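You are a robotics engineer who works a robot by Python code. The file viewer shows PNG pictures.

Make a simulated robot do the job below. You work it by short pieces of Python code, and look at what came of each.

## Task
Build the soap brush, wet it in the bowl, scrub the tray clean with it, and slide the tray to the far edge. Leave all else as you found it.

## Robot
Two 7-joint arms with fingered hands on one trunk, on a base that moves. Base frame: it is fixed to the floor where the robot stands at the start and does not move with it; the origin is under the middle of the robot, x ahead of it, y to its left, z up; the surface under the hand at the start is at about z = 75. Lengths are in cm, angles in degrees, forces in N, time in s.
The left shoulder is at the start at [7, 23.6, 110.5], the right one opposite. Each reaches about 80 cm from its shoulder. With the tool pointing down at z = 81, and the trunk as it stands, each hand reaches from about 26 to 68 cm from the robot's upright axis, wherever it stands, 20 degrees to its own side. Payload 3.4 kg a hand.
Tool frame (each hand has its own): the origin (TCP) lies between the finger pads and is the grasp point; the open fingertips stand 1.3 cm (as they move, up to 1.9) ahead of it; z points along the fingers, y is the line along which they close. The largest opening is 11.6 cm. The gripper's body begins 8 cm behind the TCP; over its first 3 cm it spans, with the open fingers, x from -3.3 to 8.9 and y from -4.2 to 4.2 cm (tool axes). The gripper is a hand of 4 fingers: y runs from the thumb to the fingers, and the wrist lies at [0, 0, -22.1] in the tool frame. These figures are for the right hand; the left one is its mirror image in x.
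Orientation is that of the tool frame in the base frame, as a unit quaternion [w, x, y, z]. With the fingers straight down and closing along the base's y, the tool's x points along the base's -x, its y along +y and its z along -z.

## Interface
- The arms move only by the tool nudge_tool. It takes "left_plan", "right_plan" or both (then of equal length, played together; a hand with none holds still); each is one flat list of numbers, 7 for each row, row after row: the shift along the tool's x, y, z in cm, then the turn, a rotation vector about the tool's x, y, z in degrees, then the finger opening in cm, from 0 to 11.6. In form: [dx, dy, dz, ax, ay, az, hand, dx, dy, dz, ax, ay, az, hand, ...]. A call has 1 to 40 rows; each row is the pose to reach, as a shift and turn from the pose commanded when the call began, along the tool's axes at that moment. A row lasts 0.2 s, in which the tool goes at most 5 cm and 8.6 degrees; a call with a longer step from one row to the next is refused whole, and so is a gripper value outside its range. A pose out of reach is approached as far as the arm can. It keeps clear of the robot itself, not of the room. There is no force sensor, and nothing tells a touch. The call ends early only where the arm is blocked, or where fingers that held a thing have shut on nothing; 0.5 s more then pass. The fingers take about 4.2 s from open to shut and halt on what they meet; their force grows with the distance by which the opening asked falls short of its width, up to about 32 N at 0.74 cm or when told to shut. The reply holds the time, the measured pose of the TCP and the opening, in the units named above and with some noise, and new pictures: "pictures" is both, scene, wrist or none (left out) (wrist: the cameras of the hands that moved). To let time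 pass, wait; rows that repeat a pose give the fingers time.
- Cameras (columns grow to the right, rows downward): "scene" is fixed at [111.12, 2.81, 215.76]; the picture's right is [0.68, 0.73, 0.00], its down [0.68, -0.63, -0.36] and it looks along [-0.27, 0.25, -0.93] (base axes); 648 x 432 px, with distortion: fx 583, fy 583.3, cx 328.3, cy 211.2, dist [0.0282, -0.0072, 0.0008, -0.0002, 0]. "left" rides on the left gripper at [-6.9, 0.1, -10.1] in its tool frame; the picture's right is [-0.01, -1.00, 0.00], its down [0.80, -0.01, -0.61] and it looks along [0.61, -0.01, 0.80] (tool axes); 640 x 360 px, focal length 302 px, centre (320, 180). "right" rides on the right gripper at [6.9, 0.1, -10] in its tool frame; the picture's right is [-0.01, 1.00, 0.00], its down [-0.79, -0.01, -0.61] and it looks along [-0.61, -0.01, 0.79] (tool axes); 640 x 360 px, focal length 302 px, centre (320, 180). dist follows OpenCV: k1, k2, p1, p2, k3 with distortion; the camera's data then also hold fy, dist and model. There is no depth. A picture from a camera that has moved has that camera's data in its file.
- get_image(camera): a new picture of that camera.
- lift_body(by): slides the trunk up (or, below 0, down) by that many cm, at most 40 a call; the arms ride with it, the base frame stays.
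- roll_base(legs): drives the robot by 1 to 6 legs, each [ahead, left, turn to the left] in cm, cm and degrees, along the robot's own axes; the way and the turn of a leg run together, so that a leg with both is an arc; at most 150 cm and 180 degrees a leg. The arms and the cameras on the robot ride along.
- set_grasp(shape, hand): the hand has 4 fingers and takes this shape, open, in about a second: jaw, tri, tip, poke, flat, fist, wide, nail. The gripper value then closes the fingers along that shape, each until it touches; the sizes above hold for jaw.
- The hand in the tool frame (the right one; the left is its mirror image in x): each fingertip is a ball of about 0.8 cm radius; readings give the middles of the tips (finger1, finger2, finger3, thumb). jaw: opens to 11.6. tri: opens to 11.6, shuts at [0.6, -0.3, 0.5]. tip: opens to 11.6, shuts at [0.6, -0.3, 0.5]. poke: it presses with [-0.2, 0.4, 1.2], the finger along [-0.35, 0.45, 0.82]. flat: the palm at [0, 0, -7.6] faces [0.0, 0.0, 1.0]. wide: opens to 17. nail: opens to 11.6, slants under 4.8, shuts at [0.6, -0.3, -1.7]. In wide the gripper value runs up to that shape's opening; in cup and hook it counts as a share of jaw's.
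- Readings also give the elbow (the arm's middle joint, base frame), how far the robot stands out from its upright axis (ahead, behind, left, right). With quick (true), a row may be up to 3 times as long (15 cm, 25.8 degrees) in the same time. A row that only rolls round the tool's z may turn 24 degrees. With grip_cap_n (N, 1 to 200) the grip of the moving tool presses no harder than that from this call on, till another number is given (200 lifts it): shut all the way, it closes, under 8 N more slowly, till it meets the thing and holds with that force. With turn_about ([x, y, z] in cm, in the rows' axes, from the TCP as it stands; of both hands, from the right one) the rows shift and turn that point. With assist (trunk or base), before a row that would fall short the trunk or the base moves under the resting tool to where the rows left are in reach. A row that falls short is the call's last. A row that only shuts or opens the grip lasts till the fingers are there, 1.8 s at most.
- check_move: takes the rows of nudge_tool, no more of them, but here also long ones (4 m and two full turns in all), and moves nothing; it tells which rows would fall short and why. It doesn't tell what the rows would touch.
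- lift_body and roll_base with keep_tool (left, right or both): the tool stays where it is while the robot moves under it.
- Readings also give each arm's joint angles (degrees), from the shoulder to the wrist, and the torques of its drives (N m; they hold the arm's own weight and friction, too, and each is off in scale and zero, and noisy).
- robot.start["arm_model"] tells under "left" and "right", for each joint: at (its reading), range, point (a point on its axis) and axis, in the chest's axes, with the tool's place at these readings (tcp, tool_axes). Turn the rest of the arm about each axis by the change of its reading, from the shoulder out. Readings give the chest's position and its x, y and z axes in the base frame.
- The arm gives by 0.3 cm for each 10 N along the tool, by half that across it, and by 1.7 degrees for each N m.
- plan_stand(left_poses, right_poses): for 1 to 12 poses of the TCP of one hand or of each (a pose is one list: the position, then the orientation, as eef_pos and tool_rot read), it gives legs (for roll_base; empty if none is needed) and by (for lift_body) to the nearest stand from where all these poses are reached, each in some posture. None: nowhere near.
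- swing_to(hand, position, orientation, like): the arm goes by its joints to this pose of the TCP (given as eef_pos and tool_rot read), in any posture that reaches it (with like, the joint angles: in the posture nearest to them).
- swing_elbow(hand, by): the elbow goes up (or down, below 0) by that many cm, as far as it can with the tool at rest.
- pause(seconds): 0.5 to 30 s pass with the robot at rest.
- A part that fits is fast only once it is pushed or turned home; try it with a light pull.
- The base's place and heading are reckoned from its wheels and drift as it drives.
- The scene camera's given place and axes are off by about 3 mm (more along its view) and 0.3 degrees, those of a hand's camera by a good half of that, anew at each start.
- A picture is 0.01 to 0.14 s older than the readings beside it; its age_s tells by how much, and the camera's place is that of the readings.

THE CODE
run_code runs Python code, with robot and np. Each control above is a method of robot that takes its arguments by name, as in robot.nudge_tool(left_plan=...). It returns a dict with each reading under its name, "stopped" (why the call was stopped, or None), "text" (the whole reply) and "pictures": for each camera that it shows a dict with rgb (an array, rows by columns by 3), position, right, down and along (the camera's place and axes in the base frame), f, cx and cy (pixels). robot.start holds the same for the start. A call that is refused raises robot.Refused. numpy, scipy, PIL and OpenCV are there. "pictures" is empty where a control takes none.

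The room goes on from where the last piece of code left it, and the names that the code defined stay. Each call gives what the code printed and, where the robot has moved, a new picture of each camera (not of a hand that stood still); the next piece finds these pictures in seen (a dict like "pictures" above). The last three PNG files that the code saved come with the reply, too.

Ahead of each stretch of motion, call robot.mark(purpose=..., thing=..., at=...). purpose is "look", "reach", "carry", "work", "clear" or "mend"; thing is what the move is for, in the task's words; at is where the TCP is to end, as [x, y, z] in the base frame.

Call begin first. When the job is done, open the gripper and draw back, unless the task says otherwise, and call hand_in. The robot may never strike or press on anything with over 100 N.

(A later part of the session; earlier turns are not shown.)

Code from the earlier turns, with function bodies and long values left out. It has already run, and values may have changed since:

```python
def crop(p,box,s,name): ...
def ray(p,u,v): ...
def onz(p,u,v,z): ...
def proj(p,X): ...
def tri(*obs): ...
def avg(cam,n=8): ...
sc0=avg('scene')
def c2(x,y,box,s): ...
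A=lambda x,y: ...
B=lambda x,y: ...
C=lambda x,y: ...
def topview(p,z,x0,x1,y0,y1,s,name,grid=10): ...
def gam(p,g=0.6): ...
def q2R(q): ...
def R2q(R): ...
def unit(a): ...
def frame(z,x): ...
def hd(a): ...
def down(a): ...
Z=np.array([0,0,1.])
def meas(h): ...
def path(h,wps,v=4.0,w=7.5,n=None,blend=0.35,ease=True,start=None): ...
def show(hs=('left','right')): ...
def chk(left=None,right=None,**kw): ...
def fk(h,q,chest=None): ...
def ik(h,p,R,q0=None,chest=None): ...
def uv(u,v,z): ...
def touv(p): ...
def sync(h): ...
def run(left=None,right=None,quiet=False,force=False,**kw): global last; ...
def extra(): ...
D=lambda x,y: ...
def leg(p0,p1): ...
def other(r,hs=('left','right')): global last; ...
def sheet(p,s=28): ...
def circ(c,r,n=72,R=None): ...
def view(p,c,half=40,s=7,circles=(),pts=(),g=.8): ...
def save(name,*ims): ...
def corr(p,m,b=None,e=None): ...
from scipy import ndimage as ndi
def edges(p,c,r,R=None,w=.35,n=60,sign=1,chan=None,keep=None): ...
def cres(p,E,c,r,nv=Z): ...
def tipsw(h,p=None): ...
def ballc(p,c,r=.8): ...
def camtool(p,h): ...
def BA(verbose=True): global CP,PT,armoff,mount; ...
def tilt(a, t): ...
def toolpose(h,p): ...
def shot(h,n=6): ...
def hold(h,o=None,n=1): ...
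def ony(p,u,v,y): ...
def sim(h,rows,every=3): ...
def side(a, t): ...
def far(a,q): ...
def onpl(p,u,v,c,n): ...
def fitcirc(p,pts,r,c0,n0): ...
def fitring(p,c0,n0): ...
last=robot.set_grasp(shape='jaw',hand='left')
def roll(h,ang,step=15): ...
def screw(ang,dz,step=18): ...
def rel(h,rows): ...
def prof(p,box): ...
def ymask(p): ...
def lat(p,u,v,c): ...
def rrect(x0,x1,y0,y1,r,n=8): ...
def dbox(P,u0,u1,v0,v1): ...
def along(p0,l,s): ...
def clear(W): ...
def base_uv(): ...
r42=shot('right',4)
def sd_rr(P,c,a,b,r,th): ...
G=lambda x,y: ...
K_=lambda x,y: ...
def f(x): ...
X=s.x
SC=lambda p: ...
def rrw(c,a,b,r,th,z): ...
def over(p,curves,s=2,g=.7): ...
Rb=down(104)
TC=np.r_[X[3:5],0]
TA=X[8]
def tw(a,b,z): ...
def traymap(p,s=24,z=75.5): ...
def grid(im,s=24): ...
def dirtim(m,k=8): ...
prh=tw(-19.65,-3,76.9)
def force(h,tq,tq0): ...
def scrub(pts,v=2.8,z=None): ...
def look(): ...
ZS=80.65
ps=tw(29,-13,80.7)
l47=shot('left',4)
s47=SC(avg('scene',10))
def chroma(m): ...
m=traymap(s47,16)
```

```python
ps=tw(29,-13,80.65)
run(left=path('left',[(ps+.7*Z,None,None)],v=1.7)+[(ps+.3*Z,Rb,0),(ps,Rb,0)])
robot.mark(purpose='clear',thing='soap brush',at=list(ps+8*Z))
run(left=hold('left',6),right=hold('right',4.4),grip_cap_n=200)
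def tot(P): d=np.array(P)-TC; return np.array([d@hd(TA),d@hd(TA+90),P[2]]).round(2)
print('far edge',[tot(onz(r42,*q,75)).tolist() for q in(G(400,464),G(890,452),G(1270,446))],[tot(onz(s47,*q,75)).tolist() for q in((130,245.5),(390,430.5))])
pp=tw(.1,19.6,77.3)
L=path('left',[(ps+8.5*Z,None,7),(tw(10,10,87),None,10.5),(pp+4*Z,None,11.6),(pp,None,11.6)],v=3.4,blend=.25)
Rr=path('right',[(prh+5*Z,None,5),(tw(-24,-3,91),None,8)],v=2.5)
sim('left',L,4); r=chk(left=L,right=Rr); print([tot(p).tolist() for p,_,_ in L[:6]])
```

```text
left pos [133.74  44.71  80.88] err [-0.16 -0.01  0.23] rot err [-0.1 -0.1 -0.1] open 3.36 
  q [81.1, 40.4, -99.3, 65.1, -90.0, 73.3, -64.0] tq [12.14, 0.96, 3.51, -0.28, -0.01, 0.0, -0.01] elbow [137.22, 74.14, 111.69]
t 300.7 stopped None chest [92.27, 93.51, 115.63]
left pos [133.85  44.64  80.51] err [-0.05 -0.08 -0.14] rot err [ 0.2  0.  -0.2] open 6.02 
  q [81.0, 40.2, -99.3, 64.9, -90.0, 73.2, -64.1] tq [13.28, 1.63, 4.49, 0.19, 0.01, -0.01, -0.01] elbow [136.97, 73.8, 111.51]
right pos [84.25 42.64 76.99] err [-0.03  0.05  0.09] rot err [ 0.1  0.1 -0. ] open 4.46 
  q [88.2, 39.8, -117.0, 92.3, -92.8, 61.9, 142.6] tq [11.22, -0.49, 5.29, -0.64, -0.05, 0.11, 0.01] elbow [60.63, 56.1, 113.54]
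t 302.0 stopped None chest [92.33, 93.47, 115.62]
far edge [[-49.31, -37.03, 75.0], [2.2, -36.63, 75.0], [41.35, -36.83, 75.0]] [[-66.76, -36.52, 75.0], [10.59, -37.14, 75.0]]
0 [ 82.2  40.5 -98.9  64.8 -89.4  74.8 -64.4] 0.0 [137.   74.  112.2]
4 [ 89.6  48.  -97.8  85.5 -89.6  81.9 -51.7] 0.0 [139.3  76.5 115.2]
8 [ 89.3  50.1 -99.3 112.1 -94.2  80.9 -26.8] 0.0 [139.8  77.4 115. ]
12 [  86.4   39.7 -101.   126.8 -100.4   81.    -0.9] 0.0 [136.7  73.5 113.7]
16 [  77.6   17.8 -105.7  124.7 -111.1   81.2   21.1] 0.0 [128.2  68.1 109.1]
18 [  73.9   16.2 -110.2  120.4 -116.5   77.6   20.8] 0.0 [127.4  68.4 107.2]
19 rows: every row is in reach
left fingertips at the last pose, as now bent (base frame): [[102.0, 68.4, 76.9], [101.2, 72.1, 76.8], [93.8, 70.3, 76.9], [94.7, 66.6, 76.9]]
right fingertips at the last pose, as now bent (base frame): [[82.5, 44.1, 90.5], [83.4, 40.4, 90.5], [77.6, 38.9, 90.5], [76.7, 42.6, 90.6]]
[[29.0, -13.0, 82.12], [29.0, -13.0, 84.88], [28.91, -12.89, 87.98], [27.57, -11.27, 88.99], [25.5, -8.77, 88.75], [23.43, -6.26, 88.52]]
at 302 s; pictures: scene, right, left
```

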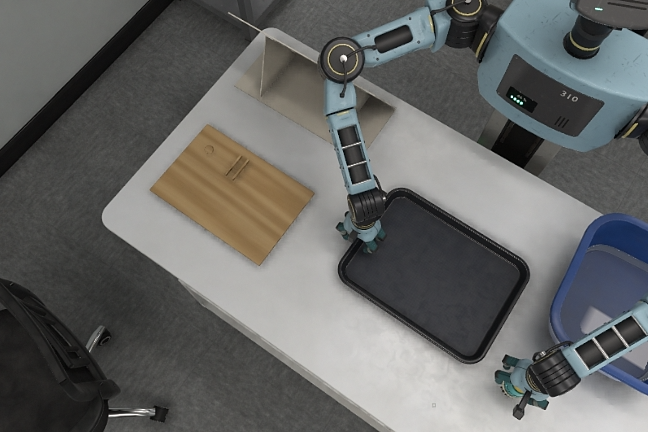

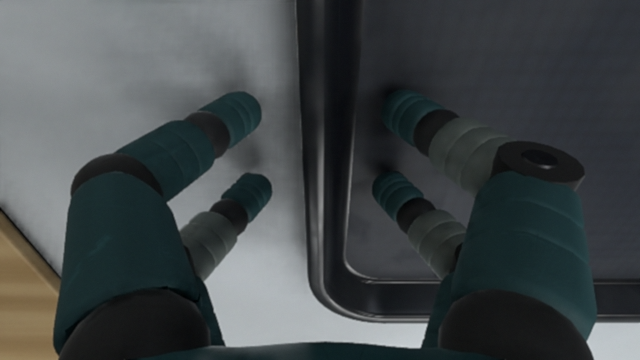

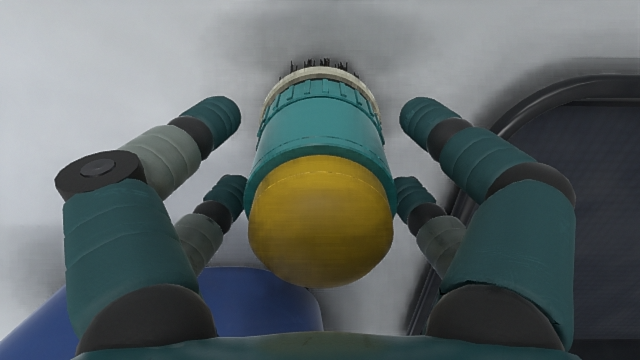

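```python
L=path('left',[(ps+8.5*Z,None,6.5),(tw(10,-9,88),None,9),(pp+5*Z,None,11.6),(pp,None,11.6)],v=3.6,blend=.3)
fp=np.array([[x,y,0] for x in(-3.4,3.4) for y in(-7.9,0,7.9)]+[[6.8,0,0]])
print('bowl clearance',min(sd_rr(p+R.apply(fp),X[14:16],*X[16:20]).min() for p,R,_ in L),[tot(p).tolist() for p,_,_ in L[:5]+L[-4:]])
robot.mark(purpose='reach',thing='tray',at=list(pp))
run(left=L,right=Rr); print(last['left_fingertips'])
l48=shot('left',3); r48=shot('right',4)
save('a.png',over(l48,[rrw(X[3:5],*X[5:10])])); save('b.png',over(r48,[rrw(X[3:5],*X[5:10]),[tw(a,-36.8,75) for a in range(-60,30)]]))
```

```text
bowl clearance 3.25724012628206 [[29.0, -13.0, 82.19], [29.0, -13.0, 85.11], [28.64, -12.92, 88.14], [26.26, -12.42, 88.98], [22.91, -11.72, 88.78], [1.03, 16.92, 82.83], [0.15, 19.46, 81.63], [0.1, 19.6, 78.84], [0.1, 19.6, 77.3]]
left pos [97.9  69.18 77.37] err [-0.04 -0.13  0.07] rot err [ 0.  0. -0.] open 11.53 
  q [78.0, 14.3, -113.1, 120.5, -114.2, 74.4, 22.8] tq [9.4, -0.13, 4.13, 1.91, -0.01, 0.07, 0.0] elbow [127.08, 67.64, 108.5]
right pos [79.91 41.49 91.04] err [-0.15 -0.04  0.04] rot err [ 0.2  0.  -0. ] open 7.82 
  q [104.7, 52.2, -112.2, 101.7, -83.2, 78.0, 136.1] tq [10.75, -0.72, 6.31, -0.45, -0.09, 0.08, 0.09] elbow [55.51, 59.03, 119.31]
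t 307.3 stopped None chest [92.18, 93.39, 115.63]
[[-1.93, 6.55, 0.46], [1.86, 6.67, 0.42], [1.91, -6.57, 0.42], [-1.86, -6.7, 0.5]]
at 307 s; pictures: scene, right, left, a.png, b.png
```

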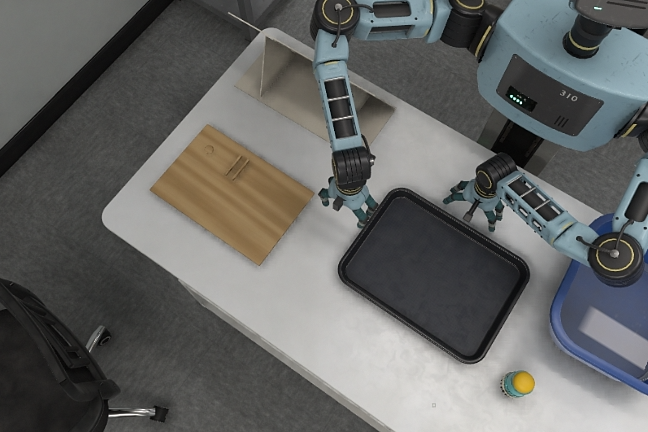

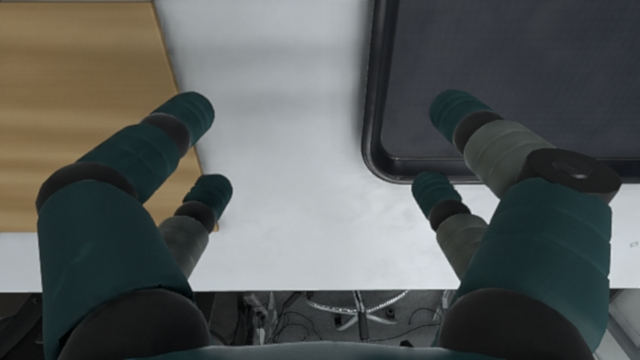

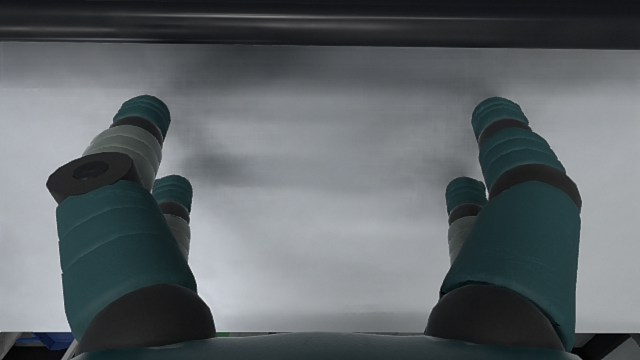

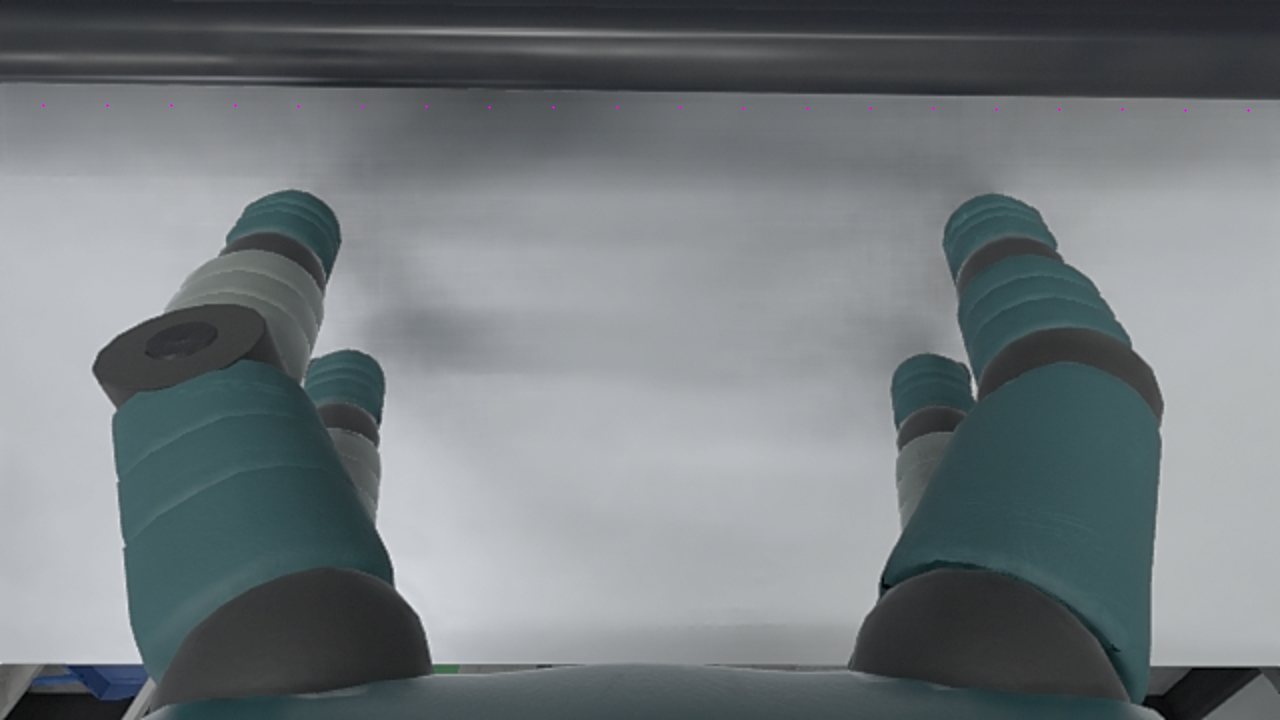

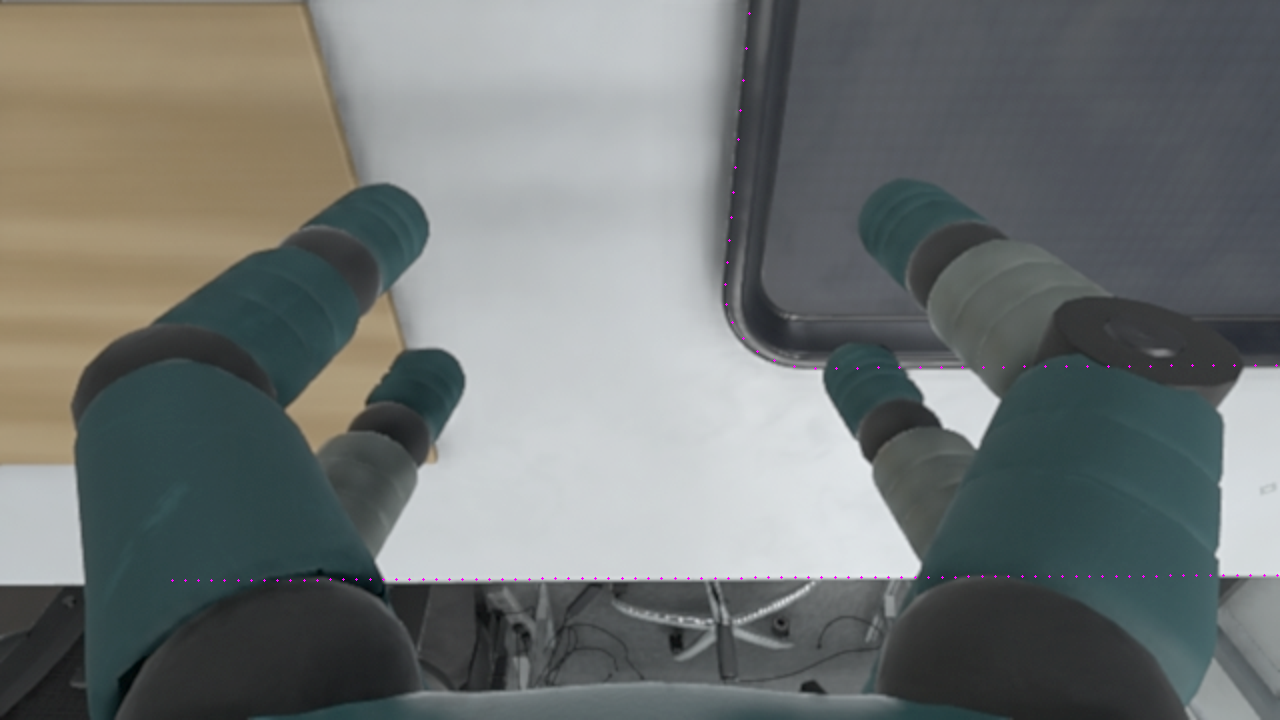

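```python
pe=tw(.1,-2.2,77.25)
robot.mark(purpose='work',thing='tray',at=list(pe))
run(left=path('left',[(pe,None,None)],v=1.5))
s49=SC(avg('scene',5)); r49=shot('right',3); l49=shot('left',2)
cv=[rrw(tw(.15,-20.1,0)[:2],*X[5:10]),[tw(a,-36.9,75) for a in range(-60,30)]]
save('a.png',over(s49,cv)); save('b.png',over(r49,cv))
```

```text
left pos [103.18  48.2   77.24] err [-0.06  0.03 -0.01] rot err [ 0.   0.  -0.2] open 11.46 
  q [79.0, 10.9, -104.8, 77.4, -97.4, 71.3, -20.2] tq [13.31, -1.32, 4.49, 0.15, -0.18, -0.11, 0.01] elbow [125.37, 67.05, 109.72]
t 310.9 stopped None chest [92.19, 93.34, 115.63]
at 311 s; pictures: scene, left, a.png, b.png
```

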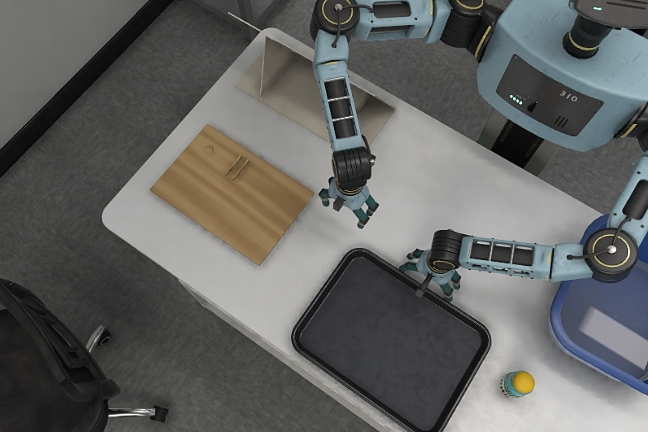

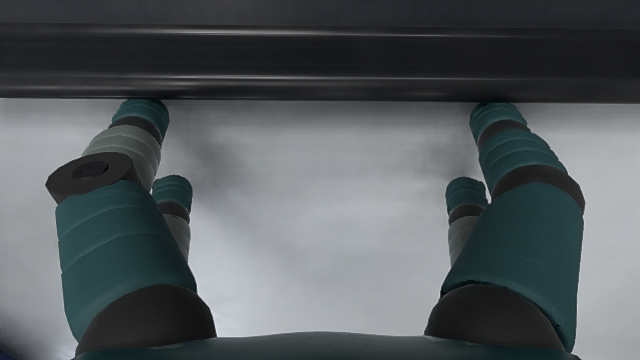

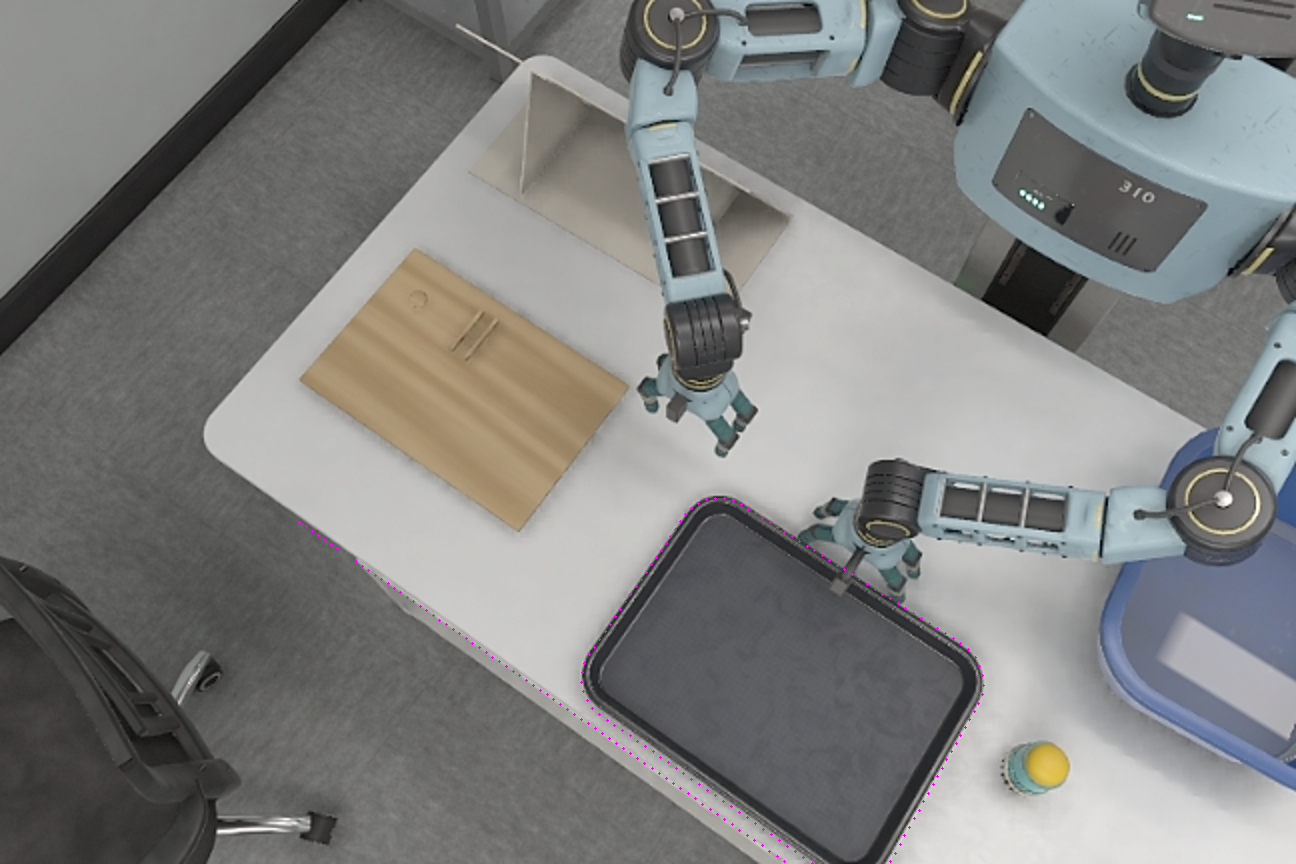

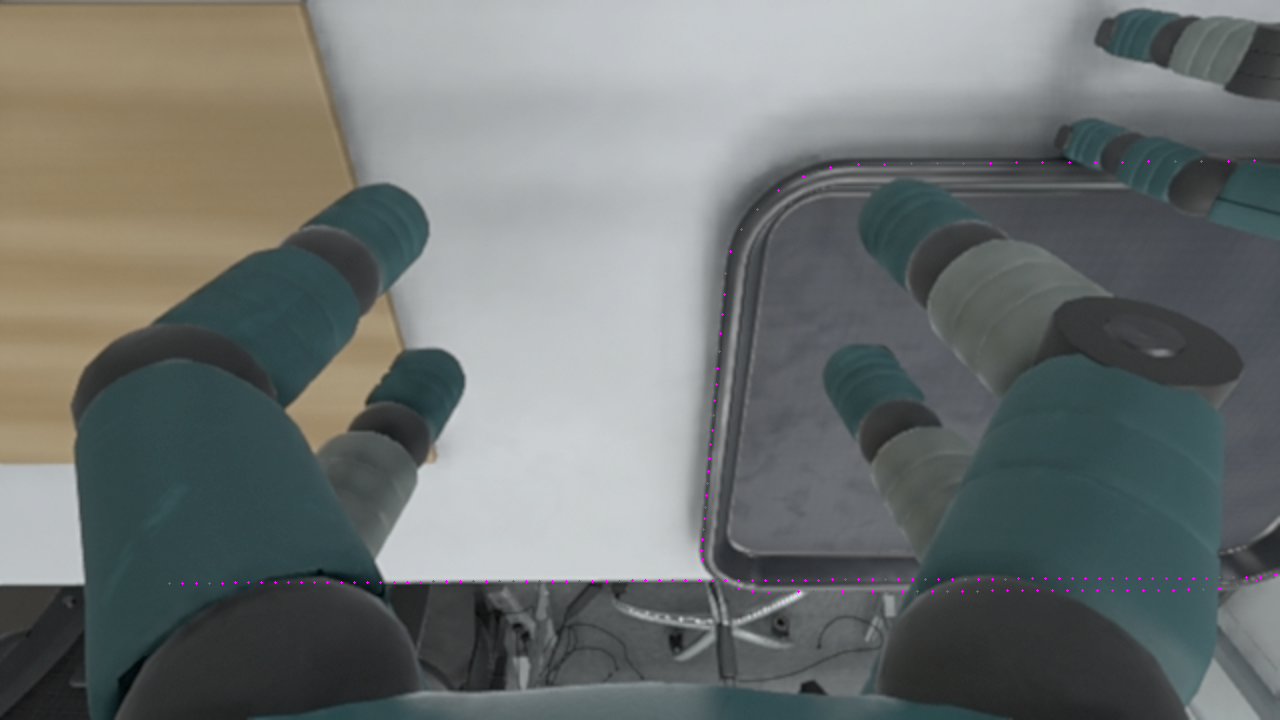

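```python
pf=tw(3,6,92)
robot.mark(purpose='clear',thing='tray',at=list(pf))
run(left=path('left',[(tw(.1,1.5,78),None,None),(pf,None,None)],v=3))
s50=SC(avg('scene',6))
d=np.abs(s50['rgb'].astype(int)-sc0['rgb'].astype(int)).clip(0,85).astype(np.uint8)*3
save('a.png',s50['rgb'],d); save('b.png',view(s50,(518,383),28,10))
print('gap to edge',[round(tot(onz(s50,*G(*a),76.9))[1]-tot(onz(s50,*G(*b),75))[1],1) for a,b in(((640,738),(630,750)),((760,824),(750,836)))])
```

```text
left pos [103.99  56.7   91.98] err [-0.07 -0.13 -0.02] rot err [-0.1 -0.1 -0.2] open 11.45 
  q [94.4, 25.8, -97.0, 110.9, -88.3, 83.7, -4.4] tq [11.56, -0.46, 5.26, -0.11, 0.02, 0.07, -0.04] elbow [131.72, 69.29, 117.41]
t 312.9 stopped None chest [92.38, 93.5, 115.64]
gap to edge [np.float64(1.6), np.float64(1.6)]
at 313 s; pictures: scene, left, a.png, b.png
```

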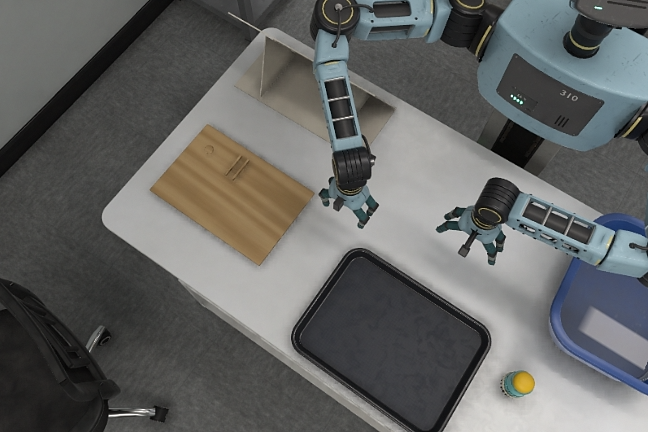

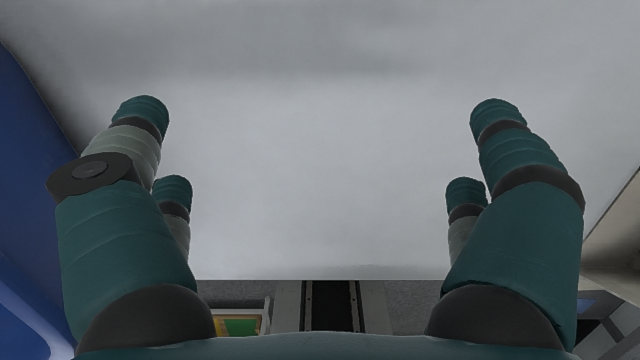

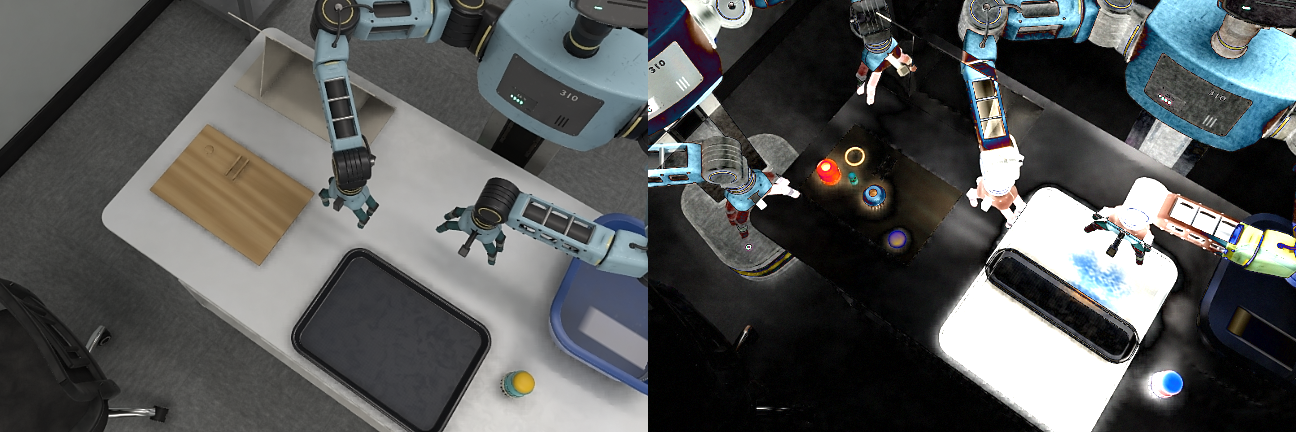

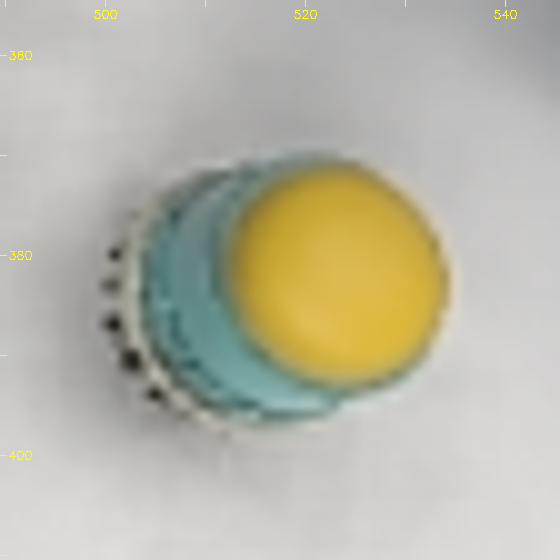

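Request:
hand_in()

```text
Handed in.
```

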